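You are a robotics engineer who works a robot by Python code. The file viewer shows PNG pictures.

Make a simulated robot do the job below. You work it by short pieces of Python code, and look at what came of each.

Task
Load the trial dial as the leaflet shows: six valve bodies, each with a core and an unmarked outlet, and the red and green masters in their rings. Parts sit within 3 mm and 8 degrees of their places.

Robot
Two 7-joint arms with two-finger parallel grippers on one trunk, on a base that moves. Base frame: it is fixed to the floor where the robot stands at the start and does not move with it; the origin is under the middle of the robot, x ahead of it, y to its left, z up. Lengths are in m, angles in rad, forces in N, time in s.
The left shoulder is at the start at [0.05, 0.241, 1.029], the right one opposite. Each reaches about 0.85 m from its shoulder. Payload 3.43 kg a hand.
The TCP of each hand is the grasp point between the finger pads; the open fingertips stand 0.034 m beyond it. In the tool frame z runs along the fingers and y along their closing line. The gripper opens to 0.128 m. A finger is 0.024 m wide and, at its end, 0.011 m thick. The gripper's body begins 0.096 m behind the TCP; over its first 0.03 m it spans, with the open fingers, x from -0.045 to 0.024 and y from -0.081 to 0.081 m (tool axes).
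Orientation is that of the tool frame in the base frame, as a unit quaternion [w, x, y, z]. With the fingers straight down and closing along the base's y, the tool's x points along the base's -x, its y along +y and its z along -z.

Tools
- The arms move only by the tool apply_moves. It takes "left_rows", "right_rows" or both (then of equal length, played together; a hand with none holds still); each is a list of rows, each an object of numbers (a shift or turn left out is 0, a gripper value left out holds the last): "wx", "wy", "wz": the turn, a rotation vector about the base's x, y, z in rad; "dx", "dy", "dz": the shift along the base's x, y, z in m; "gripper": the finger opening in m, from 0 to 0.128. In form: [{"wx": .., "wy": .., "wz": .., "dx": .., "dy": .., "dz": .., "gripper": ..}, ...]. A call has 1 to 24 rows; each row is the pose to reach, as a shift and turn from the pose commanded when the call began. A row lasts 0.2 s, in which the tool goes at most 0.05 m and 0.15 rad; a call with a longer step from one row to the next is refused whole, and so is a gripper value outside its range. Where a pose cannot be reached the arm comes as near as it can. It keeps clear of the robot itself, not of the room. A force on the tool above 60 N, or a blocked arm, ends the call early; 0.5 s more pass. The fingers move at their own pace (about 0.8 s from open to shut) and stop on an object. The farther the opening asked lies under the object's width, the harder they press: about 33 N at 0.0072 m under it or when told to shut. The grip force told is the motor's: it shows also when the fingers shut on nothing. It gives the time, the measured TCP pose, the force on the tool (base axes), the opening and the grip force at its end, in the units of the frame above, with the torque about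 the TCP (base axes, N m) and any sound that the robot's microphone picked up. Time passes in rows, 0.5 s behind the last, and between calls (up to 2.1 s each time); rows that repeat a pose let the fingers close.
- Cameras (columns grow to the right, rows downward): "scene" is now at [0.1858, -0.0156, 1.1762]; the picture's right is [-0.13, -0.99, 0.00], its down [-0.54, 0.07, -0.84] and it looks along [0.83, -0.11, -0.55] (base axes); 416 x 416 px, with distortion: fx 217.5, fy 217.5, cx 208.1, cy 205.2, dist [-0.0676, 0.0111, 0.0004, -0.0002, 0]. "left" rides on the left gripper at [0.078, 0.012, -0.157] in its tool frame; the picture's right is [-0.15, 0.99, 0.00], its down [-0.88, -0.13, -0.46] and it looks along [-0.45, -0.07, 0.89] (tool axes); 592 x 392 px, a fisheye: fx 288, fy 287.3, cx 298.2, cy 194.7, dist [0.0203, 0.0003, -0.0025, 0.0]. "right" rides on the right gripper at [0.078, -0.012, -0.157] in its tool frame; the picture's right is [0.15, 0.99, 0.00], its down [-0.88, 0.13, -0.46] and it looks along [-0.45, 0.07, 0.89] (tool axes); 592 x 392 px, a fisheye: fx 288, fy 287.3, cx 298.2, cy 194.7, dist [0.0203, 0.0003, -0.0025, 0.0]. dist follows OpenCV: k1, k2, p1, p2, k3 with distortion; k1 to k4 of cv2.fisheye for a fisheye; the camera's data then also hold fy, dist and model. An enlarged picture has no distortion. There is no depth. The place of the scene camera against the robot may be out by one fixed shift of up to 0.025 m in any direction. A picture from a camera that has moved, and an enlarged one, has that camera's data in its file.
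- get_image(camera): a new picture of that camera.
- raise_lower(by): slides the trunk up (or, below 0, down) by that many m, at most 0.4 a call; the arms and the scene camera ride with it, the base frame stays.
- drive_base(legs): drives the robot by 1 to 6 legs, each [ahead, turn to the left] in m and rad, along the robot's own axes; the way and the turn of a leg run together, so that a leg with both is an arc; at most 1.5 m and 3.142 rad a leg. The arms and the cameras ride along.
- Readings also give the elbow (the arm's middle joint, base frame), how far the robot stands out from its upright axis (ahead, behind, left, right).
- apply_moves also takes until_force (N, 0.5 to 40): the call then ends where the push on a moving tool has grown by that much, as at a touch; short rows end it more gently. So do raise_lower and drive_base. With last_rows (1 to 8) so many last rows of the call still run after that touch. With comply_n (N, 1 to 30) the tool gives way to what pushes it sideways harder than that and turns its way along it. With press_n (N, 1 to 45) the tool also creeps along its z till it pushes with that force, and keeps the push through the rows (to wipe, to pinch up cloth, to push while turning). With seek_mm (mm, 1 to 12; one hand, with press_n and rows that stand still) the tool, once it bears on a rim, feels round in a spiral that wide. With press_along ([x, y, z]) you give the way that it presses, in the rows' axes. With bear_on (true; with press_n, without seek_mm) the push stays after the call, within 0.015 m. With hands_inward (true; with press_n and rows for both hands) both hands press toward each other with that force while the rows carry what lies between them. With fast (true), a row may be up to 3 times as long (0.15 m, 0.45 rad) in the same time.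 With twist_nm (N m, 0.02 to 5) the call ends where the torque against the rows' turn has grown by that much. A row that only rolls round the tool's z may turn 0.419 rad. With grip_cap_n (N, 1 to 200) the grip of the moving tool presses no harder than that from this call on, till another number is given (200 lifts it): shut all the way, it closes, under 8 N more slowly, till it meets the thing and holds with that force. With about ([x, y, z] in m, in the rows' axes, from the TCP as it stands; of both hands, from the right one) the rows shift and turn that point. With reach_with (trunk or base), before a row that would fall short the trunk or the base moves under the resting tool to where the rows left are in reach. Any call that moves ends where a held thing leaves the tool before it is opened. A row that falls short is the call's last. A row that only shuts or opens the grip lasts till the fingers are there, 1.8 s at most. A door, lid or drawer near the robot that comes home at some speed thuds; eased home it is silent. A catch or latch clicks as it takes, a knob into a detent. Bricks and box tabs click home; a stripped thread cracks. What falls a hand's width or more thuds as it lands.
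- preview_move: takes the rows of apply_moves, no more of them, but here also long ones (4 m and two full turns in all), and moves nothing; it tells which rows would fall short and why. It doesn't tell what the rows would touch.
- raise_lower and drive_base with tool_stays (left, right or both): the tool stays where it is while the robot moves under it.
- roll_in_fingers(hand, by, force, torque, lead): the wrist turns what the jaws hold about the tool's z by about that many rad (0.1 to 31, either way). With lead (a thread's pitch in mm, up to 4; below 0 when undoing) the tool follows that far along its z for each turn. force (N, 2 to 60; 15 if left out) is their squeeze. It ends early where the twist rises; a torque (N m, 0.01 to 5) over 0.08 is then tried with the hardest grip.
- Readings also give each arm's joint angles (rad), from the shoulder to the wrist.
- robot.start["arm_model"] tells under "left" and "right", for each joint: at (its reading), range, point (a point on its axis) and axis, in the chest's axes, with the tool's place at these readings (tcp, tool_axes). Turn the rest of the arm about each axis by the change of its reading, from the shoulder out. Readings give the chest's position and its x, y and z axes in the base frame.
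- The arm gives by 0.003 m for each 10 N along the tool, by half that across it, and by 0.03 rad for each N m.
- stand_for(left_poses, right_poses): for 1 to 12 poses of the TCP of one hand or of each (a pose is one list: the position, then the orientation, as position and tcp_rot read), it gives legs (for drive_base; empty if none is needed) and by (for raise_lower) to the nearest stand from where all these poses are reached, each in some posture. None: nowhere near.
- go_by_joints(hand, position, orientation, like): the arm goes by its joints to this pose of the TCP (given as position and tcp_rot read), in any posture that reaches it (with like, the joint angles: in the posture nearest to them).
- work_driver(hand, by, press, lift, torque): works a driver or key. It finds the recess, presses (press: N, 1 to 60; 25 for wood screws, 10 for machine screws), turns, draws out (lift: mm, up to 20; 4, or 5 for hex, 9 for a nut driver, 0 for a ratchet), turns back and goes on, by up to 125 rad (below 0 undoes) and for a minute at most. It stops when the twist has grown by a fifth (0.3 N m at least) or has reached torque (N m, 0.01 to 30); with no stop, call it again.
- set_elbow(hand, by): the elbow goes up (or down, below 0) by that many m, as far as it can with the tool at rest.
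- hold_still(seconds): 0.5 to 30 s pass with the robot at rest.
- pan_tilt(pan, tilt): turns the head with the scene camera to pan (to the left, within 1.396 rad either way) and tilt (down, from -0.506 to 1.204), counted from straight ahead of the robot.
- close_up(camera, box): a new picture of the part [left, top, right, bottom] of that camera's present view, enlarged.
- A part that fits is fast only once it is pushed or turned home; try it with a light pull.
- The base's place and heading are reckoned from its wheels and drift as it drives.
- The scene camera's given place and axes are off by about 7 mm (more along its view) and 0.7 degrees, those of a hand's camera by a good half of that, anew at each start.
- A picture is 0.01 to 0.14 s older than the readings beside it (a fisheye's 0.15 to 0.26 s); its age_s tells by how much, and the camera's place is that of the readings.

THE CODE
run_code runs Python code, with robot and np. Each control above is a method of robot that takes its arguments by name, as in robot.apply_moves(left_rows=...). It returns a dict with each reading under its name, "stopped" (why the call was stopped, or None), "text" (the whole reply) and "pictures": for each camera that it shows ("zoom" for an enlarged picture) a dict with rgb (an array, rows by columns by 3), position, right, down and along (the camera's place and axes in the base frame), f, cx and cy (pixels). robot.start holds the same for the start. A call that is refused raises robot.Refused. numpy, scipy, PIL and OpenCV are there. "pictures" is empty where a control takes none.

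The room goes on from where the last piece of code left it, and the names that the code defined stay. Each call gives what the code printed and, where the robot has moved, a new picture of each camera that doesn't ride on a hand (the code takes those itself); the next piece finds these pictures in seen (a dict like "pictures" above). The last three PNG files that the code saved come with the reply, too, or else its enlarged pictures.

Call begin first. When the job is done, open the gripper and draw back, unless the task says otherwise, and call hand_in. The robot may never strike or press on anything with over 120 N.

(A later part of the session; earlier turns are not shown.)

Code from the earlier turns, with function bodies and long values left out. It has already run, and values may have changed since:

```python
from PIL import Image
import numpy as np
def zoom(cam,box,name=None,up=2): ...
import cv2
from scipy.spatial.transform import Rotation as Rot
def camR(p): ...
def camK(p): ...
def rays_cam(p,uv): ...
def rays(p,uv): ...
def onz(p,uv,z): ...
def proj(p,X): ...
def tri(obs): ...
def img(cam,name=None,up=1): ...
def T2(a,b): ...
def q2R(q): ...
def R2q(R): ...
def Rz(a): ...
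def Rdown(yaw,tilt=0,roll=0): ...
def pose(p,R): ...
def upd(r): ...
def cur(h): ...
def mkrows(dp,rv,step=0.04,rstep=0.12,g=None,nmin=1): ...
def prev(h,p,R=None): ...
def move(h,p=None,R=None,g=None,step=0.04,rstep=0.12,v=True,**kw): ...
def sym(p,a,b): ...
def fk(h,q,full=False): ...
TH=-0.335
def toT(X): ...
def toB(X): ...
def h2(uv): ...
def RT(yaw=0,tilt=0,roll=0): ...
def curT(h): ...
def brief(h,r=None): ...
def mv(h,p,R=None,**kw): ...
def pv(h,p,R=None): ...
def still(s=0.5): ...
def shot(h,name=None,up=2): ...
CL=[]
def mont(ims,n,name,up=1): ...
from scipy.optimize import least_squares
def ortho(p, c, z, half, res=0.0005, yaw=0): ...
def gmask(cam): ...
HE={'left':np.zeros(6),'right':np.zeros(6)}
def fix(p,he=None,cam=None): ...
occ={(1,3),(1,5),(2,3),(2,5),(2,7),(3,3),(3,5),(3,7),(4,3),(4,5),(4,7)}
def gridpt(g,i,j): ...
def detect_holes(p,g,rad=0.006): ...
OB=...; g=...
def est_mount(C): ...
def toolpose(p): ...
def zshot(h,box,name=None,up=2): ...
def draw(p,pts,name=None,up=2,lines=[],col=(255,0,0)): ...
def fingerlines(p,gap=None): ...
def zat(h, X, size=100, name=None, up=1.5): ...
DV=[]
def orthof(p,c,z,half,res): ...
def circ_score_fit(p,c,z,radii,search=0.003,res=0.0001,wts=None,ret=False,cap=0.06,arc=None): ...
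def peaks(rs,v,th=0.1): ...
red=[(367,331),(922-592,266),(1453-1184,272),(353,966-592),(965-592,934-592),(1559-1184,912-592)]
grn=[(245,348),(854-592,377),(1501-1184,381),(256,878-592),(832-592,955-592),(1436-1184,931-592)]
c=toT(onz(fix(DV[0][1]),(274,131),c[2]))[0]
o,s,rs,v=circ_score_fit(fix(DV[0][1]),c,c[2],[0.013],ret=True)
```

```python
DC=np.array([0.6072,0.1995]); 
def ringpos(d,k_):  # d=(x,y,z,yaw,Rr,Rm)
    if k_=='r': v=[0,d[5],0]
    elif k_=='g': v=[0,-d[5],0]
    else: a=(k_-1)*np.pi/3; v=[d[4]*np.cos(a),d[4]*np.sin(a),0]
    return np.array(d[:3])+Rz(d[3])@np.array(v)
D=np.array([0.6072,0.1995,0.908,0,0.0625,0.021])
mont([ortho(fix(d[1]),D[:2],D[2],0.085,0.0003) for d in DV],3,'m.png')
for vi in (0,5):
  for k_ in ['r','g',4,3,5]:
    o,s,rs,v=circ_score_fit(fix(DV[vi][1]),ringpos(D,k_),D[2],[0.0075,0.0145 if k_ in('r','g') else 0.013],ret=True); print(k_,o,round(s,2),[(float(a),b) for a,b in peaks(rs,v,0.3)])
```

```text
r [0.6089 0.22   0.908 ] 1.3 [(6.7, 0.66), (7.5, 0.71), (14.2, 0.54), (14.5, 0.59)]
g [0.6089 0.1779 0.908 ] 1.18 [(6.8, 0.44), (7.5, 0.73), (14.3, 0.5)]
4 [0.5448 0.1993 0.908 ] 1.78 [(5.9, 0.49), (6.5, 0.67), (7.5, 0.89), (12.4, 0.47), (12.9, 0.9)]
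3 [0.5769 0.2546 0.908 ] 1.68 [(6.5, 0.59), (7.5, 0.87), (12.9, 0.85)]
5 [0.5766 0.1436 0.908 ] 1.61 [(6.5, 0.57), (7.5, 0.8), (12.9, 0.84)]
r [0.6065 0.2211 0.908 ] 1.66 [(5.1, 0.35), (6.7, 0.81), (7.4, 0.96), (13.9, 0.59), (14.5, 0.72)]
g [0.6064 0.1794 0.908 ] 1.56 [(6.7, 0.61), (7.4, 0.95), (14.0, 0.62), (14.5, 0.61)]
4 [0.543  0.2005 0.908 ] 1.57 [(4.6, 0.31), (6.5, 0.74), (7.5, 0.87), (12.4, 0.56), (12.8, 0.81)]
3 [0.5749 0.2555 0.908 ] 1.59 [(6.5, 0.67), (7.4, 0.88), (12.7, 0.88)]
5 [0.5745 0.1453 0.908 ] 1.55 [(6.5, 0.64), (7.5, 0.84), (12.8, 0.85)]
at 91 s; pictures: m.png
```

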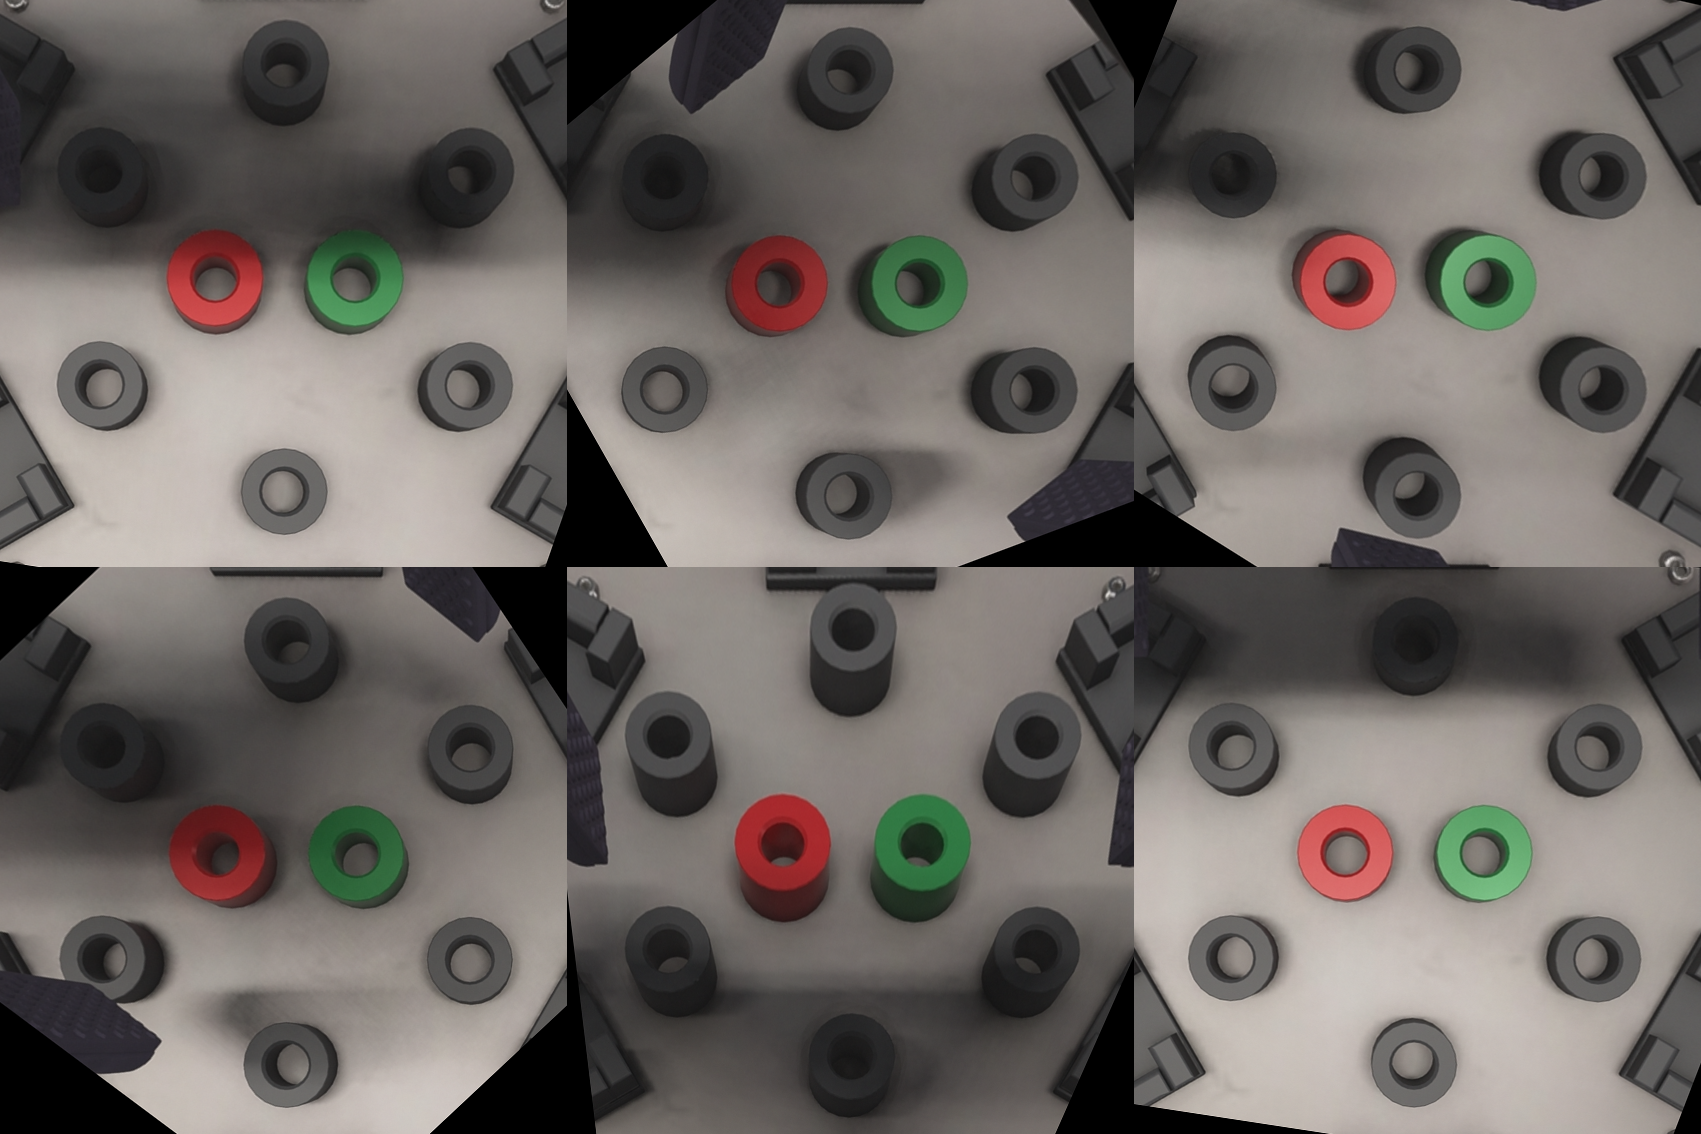

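```python
def rr_(k_): return [0.0075,0.0144] if k_ in('r','g') else [0.0075,0.0129]
D=np.array([0.6075,0.1995,0.908,0,0.0638,0.021])
def ring_obs(p,D,keys=('r','g',1,2,3,4,5,6),th=0.8,search=0.003):
    out=[]
    for k_ in keys:
        uv=proj(p,toB(ringpos(D,k_)))[0]
        if uv.min()<30 or uv.max()>562: continue
        o,s=circ_score_fit(p,ringpos(D,k_),D[2],rr_(k_),search=search)
        if s>th: out.append((k_,proj(p,toB(o))[0]))
    return out
RO=[ring_obs(fix(d[1]),D) for d in DV]; print([len(o) for o in RO])
def pert(p,e):
    q=dict(p); q['position']=p['position']+e[3:]; q['right'],q['down'],q['along']=(Rot.from_rotvec(e[:3]).as_matrix()@camR(p)).T; return q
nv=len(CL)+len(DV)
def resid(x):
    he=x[:6];g_=x[6:12];d_=x[12:18];E=x[18:].reshape(-1,6);rs=[]
    for n_,(c,ob) in enumerate(zip(CL,OB)):
        q=pert(fix(c,he),E[n_]); X=np.array([gridpt(g_,i,j) for i,j,_ in ob]); rs.append(((proj(q,toB(X))-np.array([o[2] for o in ob]))/0.4).ravel())
    for n_,(d,ob) in enumerate(zip(DV,RO)):
        q=pert(fix(d[1],he),E[n_+len(CL)]); X=np.array([ringpos(d_,k_) for k_,_ in ob]); rs.append(((proj(q,toB(X))-np.array([o[1] for o in ob]))/0.3).ravel())
    rs.append((E/np.array([.0015]*3+[.0007]*3)).ravel()); rs.append(he/np.array([.007]*3+[.004]*3))
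    return np.concatenate(rs)
s=least_squares(resid,np.r_[HE['left'],g,D,np.zeros(6*nv)],loss='soft_l1',f_scale=2,x_scale=0.001)
cov=np.linalg.inv(s.jac.T@s.jac); sd=np.sqrt(np.diag(cov))
print(s.x[:6],sd[:6]);print(s.x[6:12],sd[6:12]);print(s.x[12:18],sd[12:18]);print(s.x[18:].reshape(-1,6)); print(np.sqrt(np.mean(s.fun**2)))
```

```text
[7, 7, 8, 7, 8, 7]
[-0.0027 -0.0018 -0.0003  0.0009  0.0032 -0.0068] [0.001  0.002  0.0031 0.0005 0.0008 0.0016]
[0.6437 0.5493 0.9418 0.0039 0.0566 0.0253] [0.0008 0.0008 0.0019 0.0036 0.0004 0.0002]
[ 0.6076  0.1994  0.9114 -0.0001  0.0631  0.0207] [0.0004 0.0004 0.0017 0.0036 0.0004 0.0001]
[[-0.0004 -0.0006  0.0004  0.0003 -0.0001  0.0001]
 [ 0.0005  0.0006 -0.0002 -0.0004  0.0004  0.0002]
 [-0.0003  0.0007  0.0004 -0.0002 -0.0003 -0.0002]
 [-0.0005 -0.0007 -0.      0.0005 -0.0005 -0.    ]
 [ 0.001  -0.0005 -0.0005  0.0002  0.0006 -0.0005]
 [ 0.0003  0.0007  0.0004 -0.0008  0.0003  0.0012]
 [-0.0002 -0.0001 -0.0008  0.     -0.0004 -0.0002]
 [ 0.0006 -0.0001 -0.0002  0.0002 -0.0002 -0.0011]
 [-0.001  -0.0003 -0.0006  0.0003 -0.0004  0.001 ]
 [ 0.0005  0.0006  0.0007 -0.0002  0.0005 -0.0001]
 [ 0.001   0.0008  0.0005 -0.0007  0.0003 -0.0013]
 [-0.0005 -0.0004 -0.0004  0.0003 -0.0005 -0.0001]
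 [-0.0001  0.0003 -0.0003 -0.0001 -0.     -0.0001]
 [ 0.0004 -0.001   0.0003  0.0009  0.0002  0.0011]
 [ 0.0003 -0.0003 -0.0002 -0.0005  0.0006 -0.0001]
 [-0.0007 -0.0002  0.0003  0.0002 -0.0007  0.0003]]
0.4956752934140037
at 91 s; pictures: none, as the robot has not moved
```

```python
HE['left']=s.x[:6].copy(); g=s.x[6:12].copy(); D=s.x[12:18].copy(); BAx=s.x.copy()
def finger_shots(h,gaps=(0.128,0.07,0.016)):
    out=[]
    for gp in gaps:
        upd(robot.apply_moves(**{h+'_rows':[dict(gripper=gp)]*2})); still(0.5)
        p=shot(h); t,R=toolpose(p)
        for sg in(1,-1):
            X=t+R@np.array([0.004,sg*p['gap']/2,0.034]); u,v=proj(fix(p),X)[0]
            z=zshot(h,[u-40,v-40,u+40,v+40]); z['sg']=sg; out.append(z)
    return out
mv('left',[0.60,0.36,1.05],RT())
FS=finger_shots('left')
mont([np.asarray(draw(fix(z),[],None,1,fingerlines(z))) for z in FS[0::2]+FS[1::2]],3,'m.png')
print([z['gap'] for z in FS])
```

```text
left t 92.4 pT [0.6017 0.3607 1.0483] z [ 0.004 -0.001 -1.   ] yaw -0.003 FT [-0.1  0.3  0. ] gap 0.1276 gf 0.1 q [1.908, 0.36, -1.648, 1.995, 1.874, -1.48, 1.609] stopped None
[0.1276, 0.1276, 0.07, 0.07, 0.0153, 0.0153]
at 97 s; pictures: scene, m.png
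```

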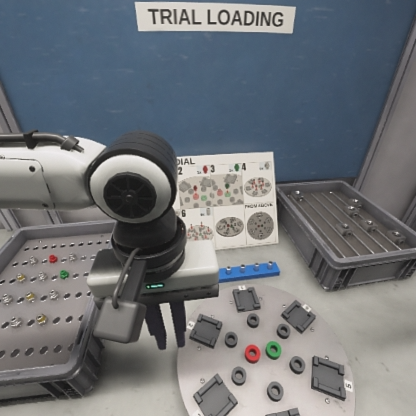

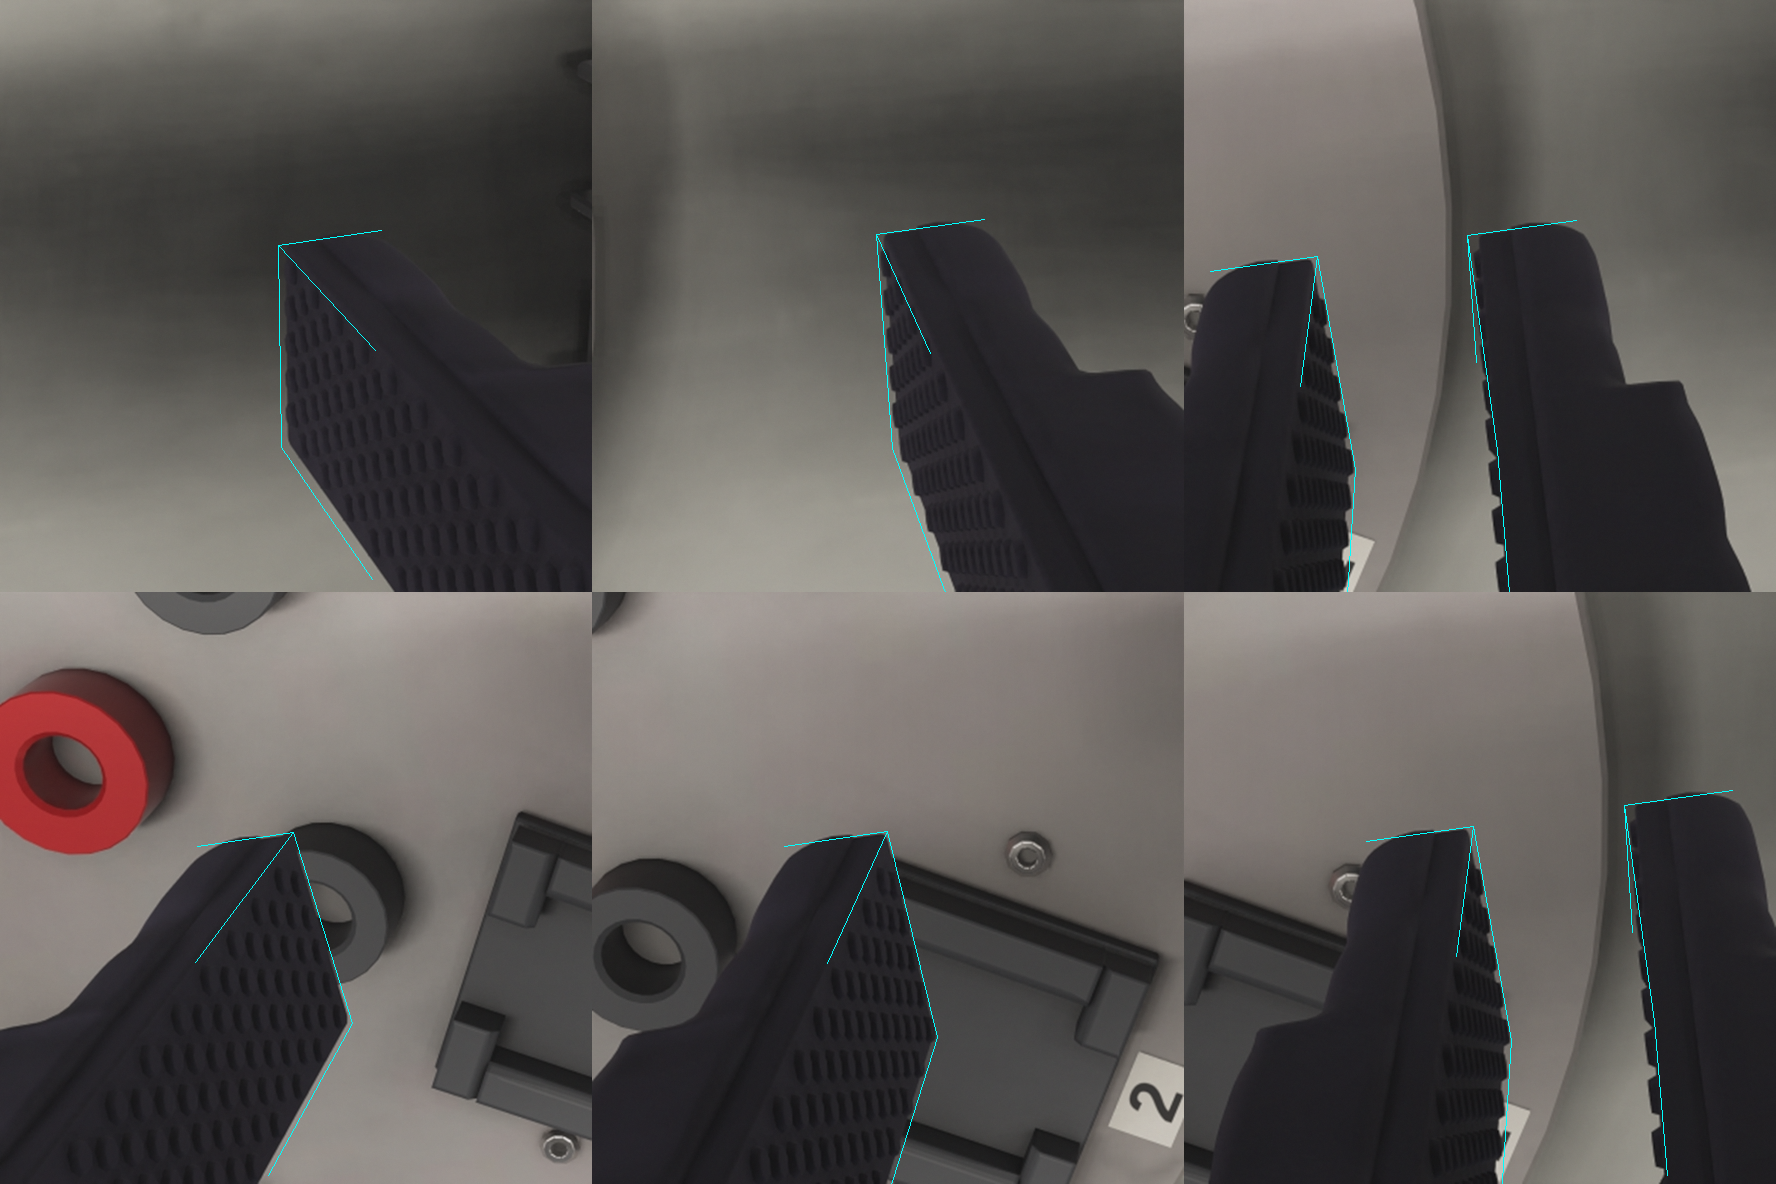

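```python
mv('left',[0.72,0.60,1.08],RT(),g=0.128)
print(pv('left',[0.872,0.677,1.02],RT()), pv('left',[0.872,0.728,1.02],RT()))
OV=[]
for p,y,t in [([0.85,0.677,1.03],0,0),([0.80,0.677,1.02],0,0.35),([0.80,0.66,1.03],-1.2,0)]:
    mv('left',p,RT(y,t)); still(); OV.append({ij:zat('left',gridpt(g,*ij)+[0,0,0.01],70) for ij in sorted(occ)})
def crop(z,X,w=130):
    u,v=proj(fix(z),toB(X))[0]; return cv2.getRectSubPix(z['rgb'],(2*w,2*w),(float(u),float(v)))
for n_,o in enumerate(OV): mont([crop(o[ij],gridpt(g,*ij)+[0,0,0.01],120) for ij in sorted(occ)],4,'m%d.png'%n_,1.5)
print(sorted(occ))
```

```text
left t 99.0 pT [0.7196 0.6    1.08  ] z [ 0.001 -0.008 -1.   ] yaw 0.003 FT [ 0.1 -0.7 -0.5] gap 0.1276 gf 0.0 q [1.916, 0.93, -1.686, 1.754, 1.808, -1.686, 0.829] stopped None
every row is in reach every row is in reach
left t 100.2 pT [0.8492 0.6761 1.032 ] z [-0.004 -0.003 -1.   ] yaw 0.001 FT [-0.4 -0.6 -0.7] gap 0.1276 gf 0.1 q [1.744, 0.696, -1.71, 1.03, 1.7, -1.616, 0.328] stopped None
left t 101.7 pT [0.8006 0.6775 1.0188] z [ 0.344 -0.002 -0.939] yaw -0.002 FT [-0.5  0.3  0.2] gap 0.1276 gf 0.1 q [1.765, 1.108, -1.733, 1.751, 1.443, -1.285, 0.667] stopped None
left t 105.0 pT [0.7996 0.6596 1.0299] z [ 0.001  0.002 -1.   ] yaw -1.202 FT [-0.1  1.2 -0.7] gap 0.1276 gf 0.1 q [1.782, 0.85, -1.733, 1.37, 1.709, -1.592, -0.689] stopped None
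[(1, 3), (1, 5), (2, 3), (2, 5), (2, 7), (3, 3), (3, 5), (3, 7), (4, 3), (4, 5), (4, 7)]
at 105 s; pictures: scene, m0.png, m1.png, m2.png
```

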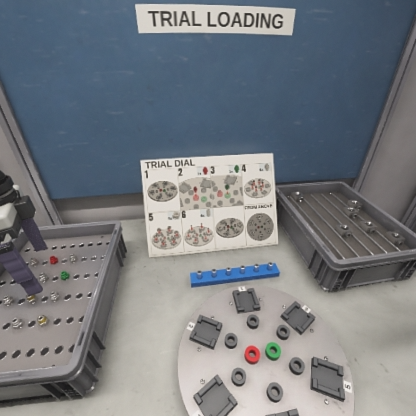

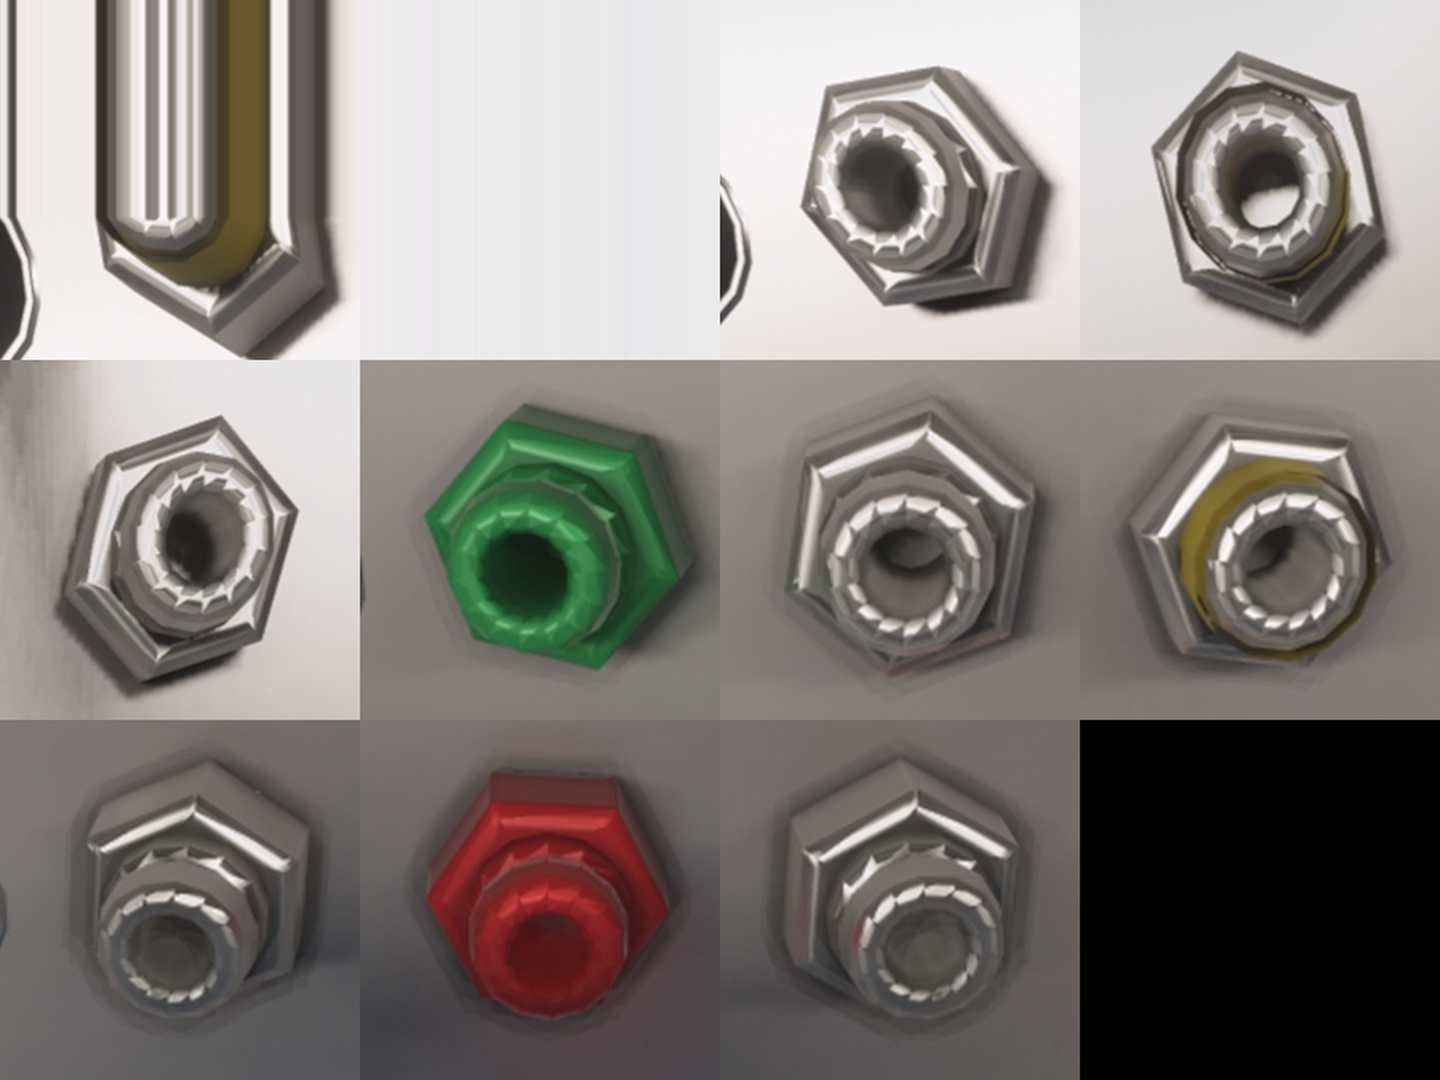

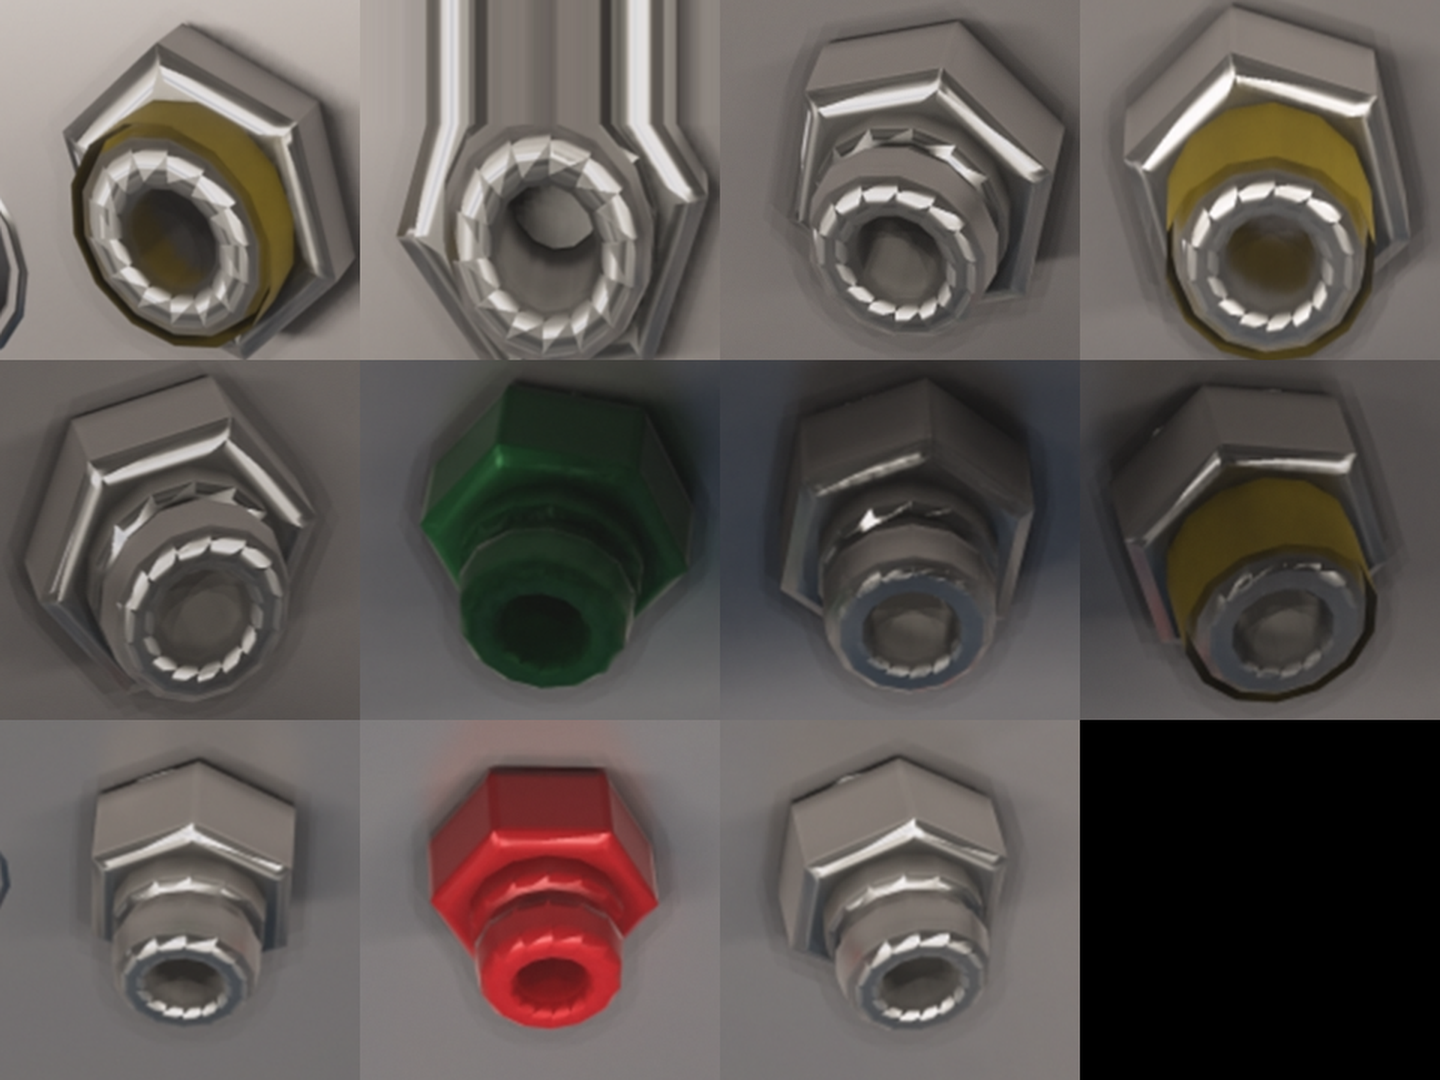

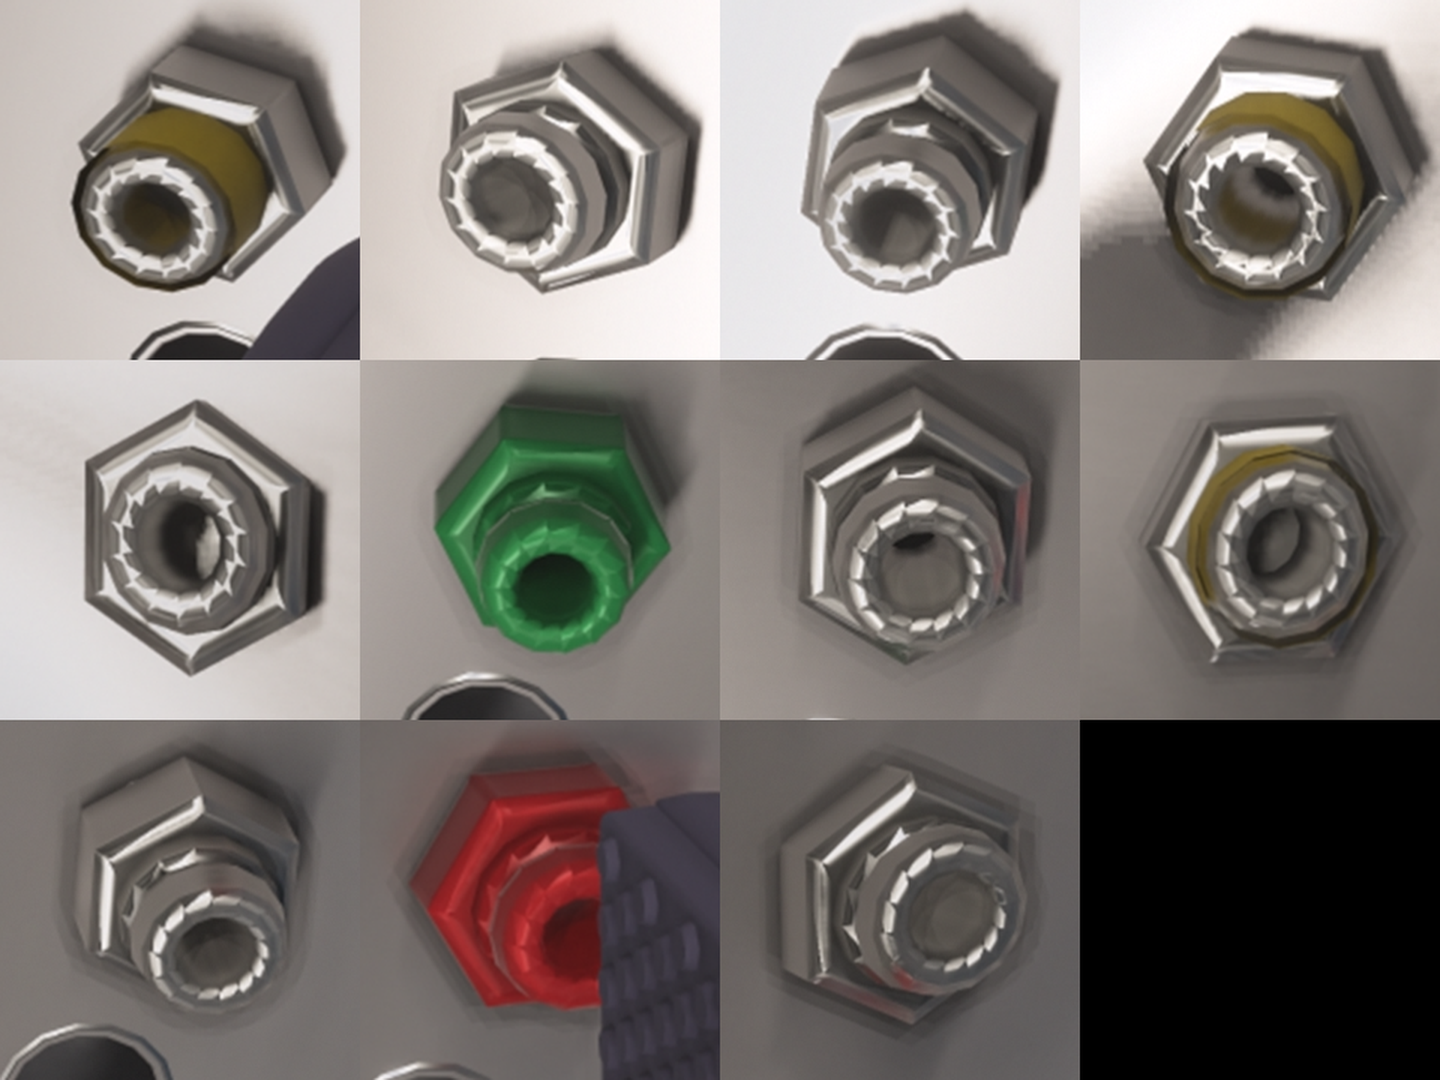

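```python
def uncrop(z,X,uv,w=120,up=1.5):
    c=proj(fix(z),toB(X))[0]; return c+(np.array(uv)+0.5)/up-0.5-(2*w-1)/2
X=gridpt(g,4,5)+[0,0,0.01]
z0,z1=OV[0][(4,5)],OV[1][(4,5)]
o=np.array([360,720])
pts={'botL':((491,772),(491,768)),'botR':((617,777),(606,768)),'topL':((498,812),(497,840)),'topR':((616,815),(608,840)),'bore':((549,953),(552,981)),'vL':((427,897),(434,904)),'vR':((669,909),(658,907))}
for n,(a,b) in pts.items():
    Y,e=tri([(fix(z0),uncrop(z0,X,np.array(a)-o)),(fix(z1),uncrop(z1,X,np.array(b)-o))]); print(n,(toT(Y)-gridpt(g,4,5))*1000,e[0])
ims=[]
for zz in (0,0.008,0.02):
    ims+= [ortho(fix(z),gridpt(g,4,5),g[2]+zz,0.022,0.0001) for z in (z0,z1)]
mont(ims[0::2]+ims[1::2],3,'m.png')
```

```text
botL [-8.3421 -2.6367  2.1296] 6.264674780747637e-05
botR [-6.365   7.1234  1.912 ] 0.00017870052484235418
topL [-7.939  -2.3574 10.3613] 0.00019581052707179534
topR [-6.4084  6.7242 10.5316] 0.00025558093539851336
bore [ 1.1116  0.4509 18.4451] 6.767104671233163e-05
vL [-1.7689 -8.7552 10.6396] 2.550875397202117e-05
vR [ 1.9993  9.9398 10.7455] 0.0001761787883927754
at 105 s; pictures: m.png
```

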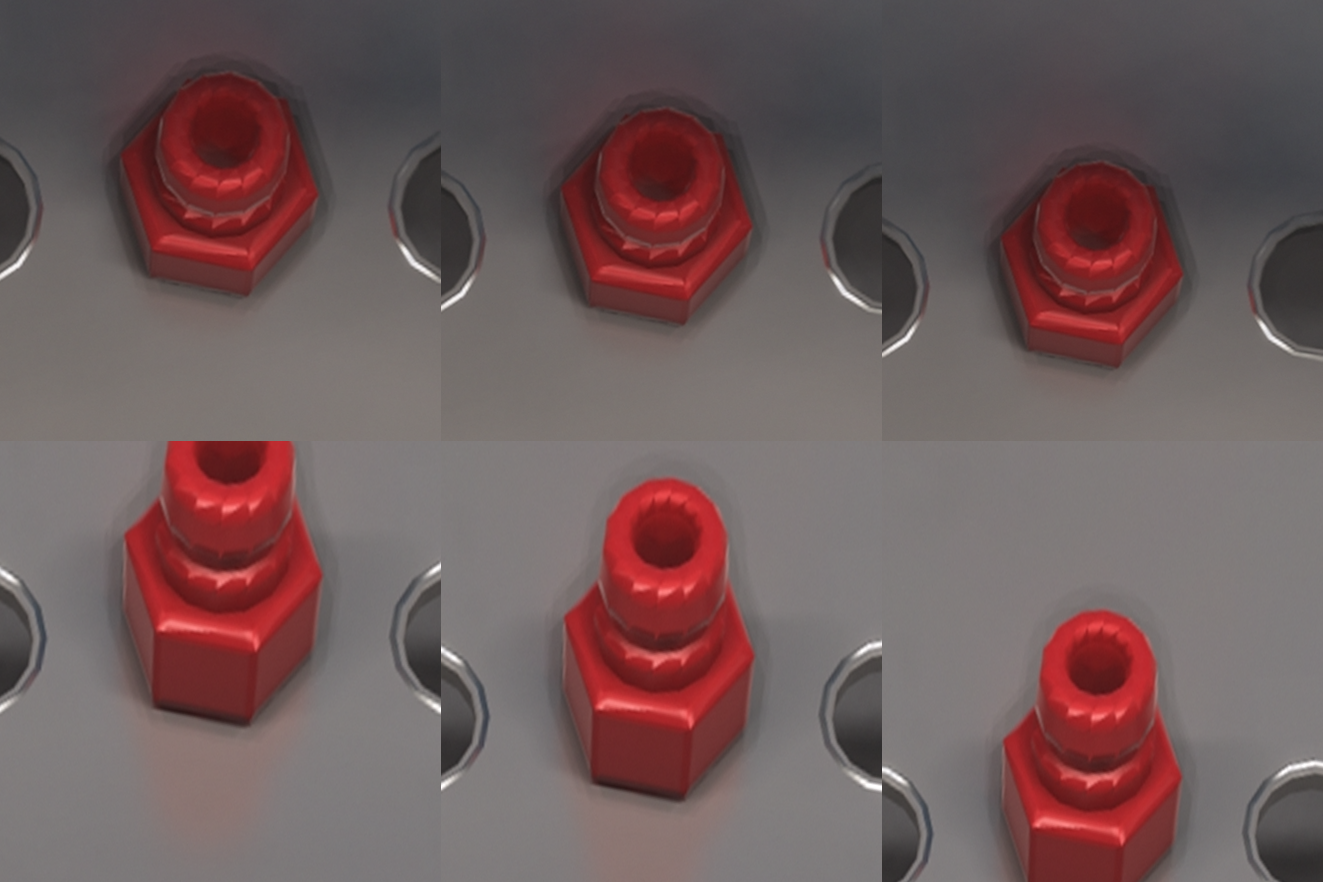

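```python
def grads(p,sig=1.0):
    o=np.log(p['rgb'].astype(np.float32)+12); o=cv2.GaussianBlur(o,(0,0),sig)
    return cv2.Sobel(o,cv2.CV_32F,1,0)/8,cv2.Sobel(o,cv2.CV_32F,0,1)/8
def pproj(p,X):  # pinhole, table frame, any leading shape
    c=(toB(X)-p['position'])@camR(p); return np.stack([p['f']*c[...,0]/c[...,2]+p['cx'],p['f']*c[...,1]/c[...,2]+p['cy']],-1)
def edge_score(p,G,X,Tn,cap=0.04,w=None):
    uv=pproj(p,X); t=pproj(p,X+Tn*1e-4)-uv; t/=np.linalg.norm(t,axis=-1,keepdims=True)+1e-12
    U=uv[...,0].astype(np.float32).reshape(-1,uv.shape[-2]);V=uv[...,1].astype(np.float32).reshape(-1,uv.shape[-2]); t=t.reshape(U.shape+(2,))
    a=cv2.remap(G[0],U,V,cv2.INTER_LINEAR);b=cv2.remap(G[1],U,V,cv2.INTER_LINEAR)
    gn=np.abs(-a*t[...,1:2]+b*t[...,0:1]).mean(-1); gt=np.abs(a*t[...,0:1]+b*t[...,1:2]).mean(-1)
    sc=np.tanh(np.maximum(gn-gt,0)/cap)
    return (sc if w is None else sc*w/np.mean(w)).mean(-1)
def seg(a,b,n=12,m=0.1):
    a=np.array(a,float);b=np.array(b,float);f=np.linspace(m,1-m,n)[:,None]; return a+(b-a)*f,np.tile((b-a)/np.linalg.norm(b-a),(n,1))
def arc(r_,z,a0=0,a1=2*np.pi,n=24,c=(0,0)):
    a=np.linspace(a0,a1,n,endpoint=False); return np.c_[c[0]+r_*np.cos(a),c[1]+r_*np.sin(a),np.full(n,z)],np.c_[-np.sin(a),np.cos(a),np.zeros(n)]
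def cat(L): return np.vstack([l[0] for l in L]),np.vstack([l[1] for l in L])
OUT=dict(R=0.0097,hh=0.0085,rt=0.0058,ht=0.0155,rb=0.003,H=0.017)
def outlet_model(yaw,view,P_=None):
    P_=P_ or OUT; L=[]; V=[np.array([np.cos(yaw+i*np.pi/3),np.sin(yaw+i*np.pi/3),0])*P_['R'] for i in range(7)]
    va=np.arctan2(view[1],view[0]); s_=view[:2]/abs(view[2])
    for i in range(6):
        n_=(V[i]+V[i+1]); n_/=np.linalg.norm(n_)
        if n_@view<0: L.append(seg(V[i],V[i+1]))
        else:
            X,Tn=seg(V[i]+[0,0,P_['hh']],V[i+1]+[0,0,P_['hh']])
            vis=np.ones(len(X),bool)
            for zz in np.linspace(0.002,P_['ht']-P_['hh'],4): vis&=np.linalg.norm(X[:,:2]-s_*zz,axis=1)>P_['rt']+0.0004
            L.append((X[vis],Tn[vis]))
    L.append(arc(P_['rt'],P_['ht'],va-1.5,va+1.5,16)); L.append(arc(P_['rb'],P_['H'],n=16))
    return cat(L)
def fit_model(p,model,c0,yaws,search=0.003,st=0.0003,G=None,cap=0.04,dyaw=None):
    G=G or grads(p,1.2); view=np.array(c0)-toT(p['position']); view/=np.linalg.norm(view)
    def run(c,yaws,search,st):
        a=np.arange(-search,search+1e-9,st); dd=np.array([[x,y,0] for x in a for y in a]); best=(-1,)
        for y in yaws:
            X,Tn=model(y,view); v=edge_score(p,G,X[None]+(c+dd)[:,None],Tn[None],cap); i=v.argmax()
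            if v[i]>best[0]: best=(v[i],c+dd[i],y)
        return best
    b=run(np.array(c0,float),yaws,search,st)
    dy=dyaw if dyaw is not None else ((yaws[1]-yaws[0]) if len(yaws)>1 else 0)
    b=run(b[1],b[2]+np.linspace(-dy,dy,9) if dy else [b[2]],st*1.2,st/5)
    return b[1],b[2],b[0]
def overlay(p,X,c=None,w=120,up=1.5,col=(0,255,255)):
    uv=pproj(p,X); cc=uv.mean(0) if c is None else pproj(p,np.array(c)); im=cv2.getRectSubPix(p['rgb'],(2*w,2*w),(float(cc[0]),float(cc[1]))); im=cv2.resize(im,None,fx=up,fy=up,interpolation=cv2.INTER_CUBIC)
    for u,v in ((uv-cc+(2*w-1)/2+0.5)*up-0.5): cv2.circle(im,(int(round(u*16)),int(round(v*16))),14,col,-1,cv2.LINE_AA,4)
    return im
def viewdir(p,c): v=np.array(c)-toT(p['position']); return v/np.linalg.norm(v)
todo=[(4,5),(3,3),(4,3),(4,7),(3,5),(2,3),(2,7),(1,5)]
ims=[];OF={}
for vi in range(3):
  for ij in todo:
    p=fix(OV[vi][ij]); c,y,sc=fit_model(p,outlet_model,gridpt(g,*ij)+[0,0,0.0015],np.radians(np.arange(-30,30,4)))
    OF[vi,ij]=(c,y,sc); print(vi,ij,(c-gridpt(g,*ij))*1000,round(np.degrees(y),1),round(sc,2)); ims.append(overlay(p,outlet_model(y,viewdir(p,c))[0]+c,c+[0,0,.008],120,1.0))
mont(ims,8,'m.png')
```

```text
0 (4, 5) [1.02 0.54 1.5 ] 17.0 0.65
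0 (3, 3) [0.72 0.84 1.5 ] 7.0 0.76
0 (4, 3) [1.14 0.6  1.5 ] -16.0 0.6
0 (4, 7) [1.44 0.66 1.5 ] -8.0 0.57
0 (3, 5) [1.02 0.84 1.5 ] -16.0 0.63
0 (2, 3) [0.6 0.6 1.5] -29.0 0.9
0 (2, 7) [0.72 0.66 1.5 ] -22.0 0.87
0 (1, 5) [-3.36 -3.36  1.5 ] -34.0 0.0
1 (4, 5) [1.44 0.72 1.5 ] 18.0 0.68
1 (3, 3) [0.66 0.36 1.5 ] 7.0 0.55
1 (4, 3) [1.56 0.54 1.5 ] -15.0 0.71
1 (4, 7) [1.62 0.18 1.5 ] -8.0 0.67
1 (3, 5) [ 1.86 -0.06  1.5 ] -18.0 0.62
1 (2, 3) [2.04 1.86 1.5 ] -30.0 0.65
1 (2, 7) [1.92 0.12 1.5 ] -23.0 0.61
1 (1, 5) [1.74 0.24 1.5 ] 28.0 0.51
2 (4, 5) [ 1.32 -0.06  1.5 ] 17.0 0.51
2 (3, 3) [ 1.14 -0.3   1.5 ] 8.0 0.76
2 (4, 3) [ 1.5  -0.12  1.5 ] -17.0 0.61
2 (4, 7) [ 1.44 -0.24  1.5 ] -8.0 0.56
2 (3, 5) [1.26 0.06 1.5 ] -19.0 0.65
2 (2, 3) [ 0.84 -0.48  1.5 ] -31.0 0.71
2 (2, 7) [ 1.14 -0.06  1.5 ] -22.0 0.89
2 (1, 5) [1.62 0.6  1.5 ] -32.0 0.76
at 105 s; pictures: m.png
```

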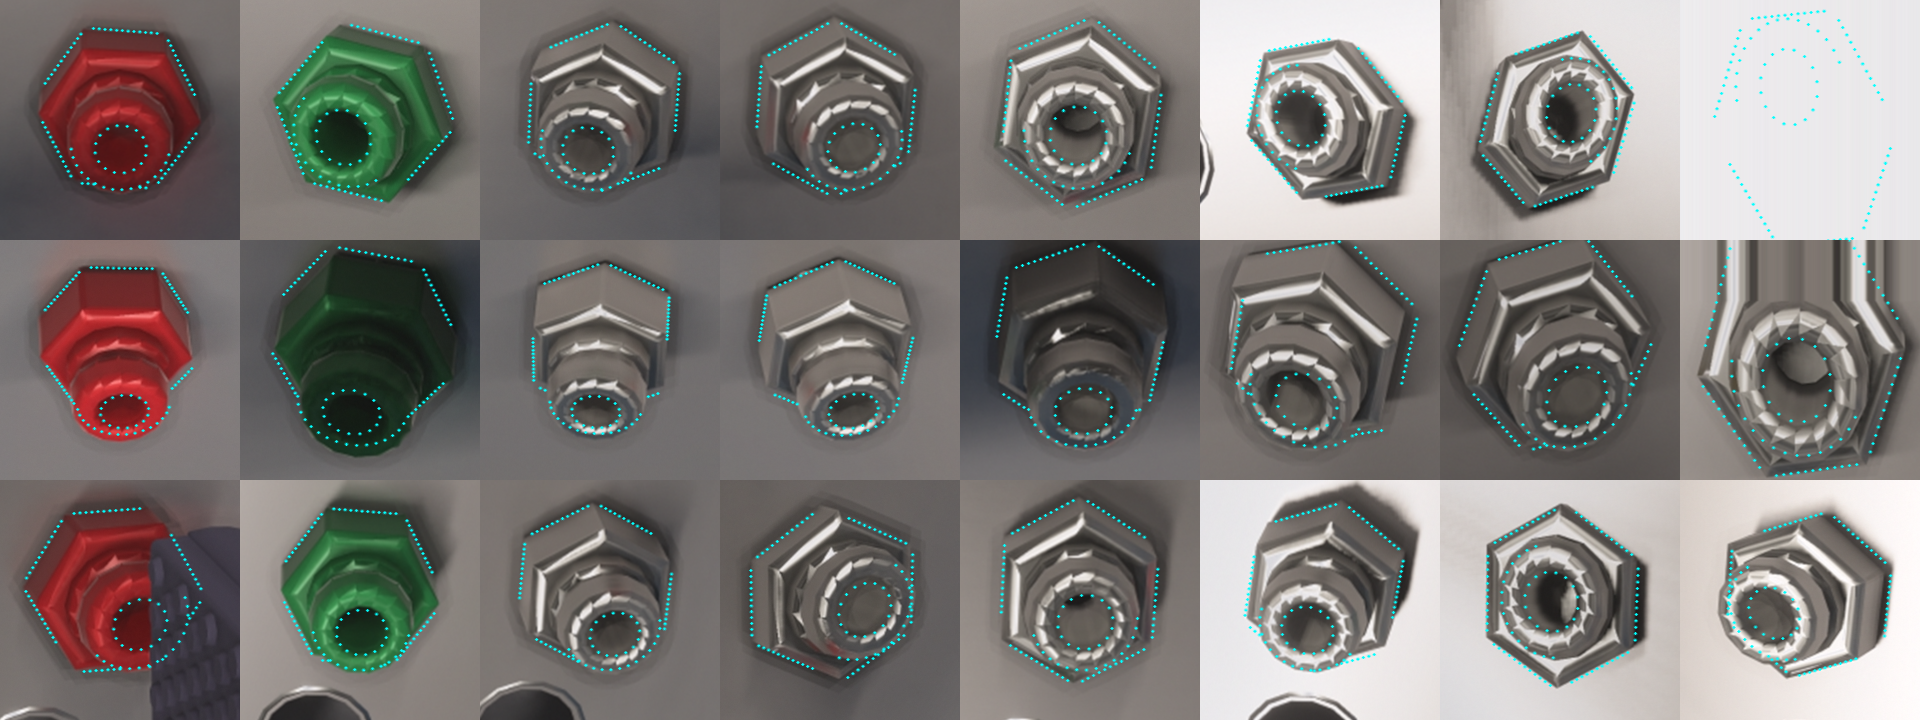

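```python
OUT.update(R=0.0096,hh=0.0088,ht=0.0163,H=0.0176)
PLATE=g[2]+0.0012
HEXYAW={(4,5):17,(3,3):7.5,(4,3):-16,(4,7):-8,(3,5):-18,(2,3):-30,(2,7):-22,(1,5):28}
def toolT(p):
    t,R=toolpose(p); return toT(t),Rz(TH).T@R
def rel(h,d,rv=(0,0,0),g=None,step=0.02,hold=0,v=False,**kw):
    rows=mkrows(toB(d),toB(rv),step,0.12,g); rows+= [dict(rows[-1])]*hold
    r=upd(robot.apply_moves(**{h+'_rows':rows},**kw))
    if v: brief(h)
    return r
def grip(h,g_,n=2,**kw):
    r=upd(robot.apply_moves(**{h+'_rows':[dict(gripper=g_)]*n},**kw)); return r
def outpos(ij): c=gridpt(g,*ij)+[0.001,0.0003,0]; c[2]=PLATE; return c
def see_outlet(h,c0,yaw0,search=0.003):
    z=zat(h,np.array(c0)+[0,0,0.008],90); p=fix(z)
    c,y,sc=fit_model(p,outlet_model,c0,yaw0+np.radians(np.arange(-6,7,2)),search)
    t,R=toolT(z); im=overlay(p,outlet_model(y,viewdir(p,c))[0]+c,c+[0,0,.008],200,1.2)
    # error of the tool axis, carried down to the part
    ax=t+R[:,2]*(0.034); err=c-ax
    return c,y,sc,err,im
ij=(4,5); c=outpos(ij); yw=np.radians(HEXYAW[ij])
mv('left',c+[0,0,0.085],RT(yw),g=0.030)
mv('left',c+[0,0,0.060],RT(yw)); still()
c1,y1,sc,err,im=see_outlet('left',c,yw); print(c1,np.degrees(y1),sc,err*1000); Image.fromarray(im).save('a.png')
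```

```text
left t 108.6 pT [0.8707 0.6768 1.0276] z [-0.004  0.007 -1.   ] yaw 0.293 FT [ 0.3 -0.3 -0.3] gap 0.0297 gf 0.0 q [1.758, 0.597, -1.784, 0.855, 1.752, -1.597, 0.536] stopped None
left t 109.3 pT [0.87   0.6767 1.0023] z [ 0.004 -0.001 -1.   ] yaw 0.299 FT [-0.4 -0.4  0.8] gap 0.0297 gf 0.0 q [1.712, 0.618, -1.777, 0.887, 1.74, -1.546, 0.555] stopped None
[0.8709 0.6777 0.943 ] 17.0 0.7081030573799241 [  0.3478  -0.0911 -25.6509]
at 110 s; pictures: scene, a.png
```

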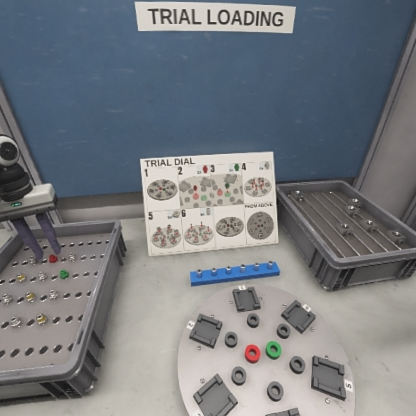

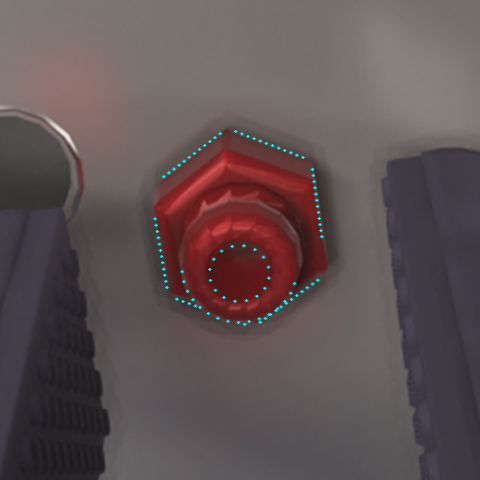

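```python
rel('left',[err[0],err[1],-0.020],v=True)
r=rel('left',[0,0,-0.010],step=0.001,until_force=3,v=True); print(r['text'])
still(); brief('left')
c1,y1,sc,err,im=see_outlet('left',c,yw); print(c1,np.degrees(y1),sc,err*1000); Image.fromarray(im).save('a.png')
```

```text
left t 110.6 pT [0.8714 0.6763 0.9826] z [ 0.005 -0.003 -1.   ] yaw 0.299 FT [0.2 0.3 0. ] gap 0.0297 gf 0.0 q [1.679, 0.616, -1.794, 0.883, 1.745, -1.497, 0.553] stopped None
left t 113.0 pT [0.8699 0.6767 0.9757] z [ 0.004 -0.001 -1.   ] yaw 0.299 FT [0.1 0.3 1.1] gap 0.0297 gf 0.0 q [1.667, 0.62, -1.792, 0.892, 1.738, -1.487, 0.559] stopped stopped in row 10 (left hand): the force on the tool changed by as much as was asked; the commanded pose now lies on the row's line, as far along as the tool got
time: 113.0
left_position: [1.044, 0.3531, 0.9757]
left_tcp_rot: [0.002, 0.018, 1.0, -0.001]
left_contact_force: [0.2, 0.2, 1.1]
left_torque: [0.04, 0.0, -0.01]
left_finger_gap: 0.0297
left_gripper_force: 0.0
left_joint angles: [1.667, 0.62, -1.792, 0.892, 1.738, -1.487, 0.559]
left_elbow: [0.784, 0.5021, 1.2327]
right_position: [0.5203, -0.2656, 1.171]
right_tcp_rot: [0.001, 0.166, 0.986, 0.0]
right_contact_force: [-0.3, -1.4, 0.3]
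right_torque: [-0.01, -0.01, -0.01]
right_finger_gap: 0.1279
right_gripper_force: 0.0
right_joint angles: [2.772, 1.403, -2.199, 1.969, -1.173, 2.012, -2.545]
right_elbow: [0.2562, -0.3194, 1.2693]
left joints allow a turn about the tool's z of: [3.491, -2.443]
trunk travel left (down, up): [-0.383, 0.018]
robot x, y, heading: [0.3575, 0.2235, -0.333]
stands out: [0.656, 0.28, 0.468, 0.608]
chest position: [0.3559, 0.2244, 1.2112]
chest axes: [[0.9442, -0.3295, 0.0001], [0.3295, 0.9442, 0.0], [-0.0001, 0.0, 1.0]]
head pan, tilt: [-0.133, 0.578]
stopped in row 10 (left hand): the force on the tool changed by as much as was asked; the commanded pose now lies on the row's line, as far along as the tool got
left t 113.6 pT [0.8699 0.6767 0.9757] z [ 0.004 -0.001 -1.   ] yaw 0.299 FT [-0.1  0.8  0.9] gap 0.0297 gf 0.0 q [1.667, 0.62, -1.792, 0.892, 1.738, -1.487, 0.559] stopped None
[0.8714 0.6771 0.943 ] 18.0 0.663089715442435 [-0.5042  0.6479  1.1276]
at 114 s; pictures: scene, a.png
```

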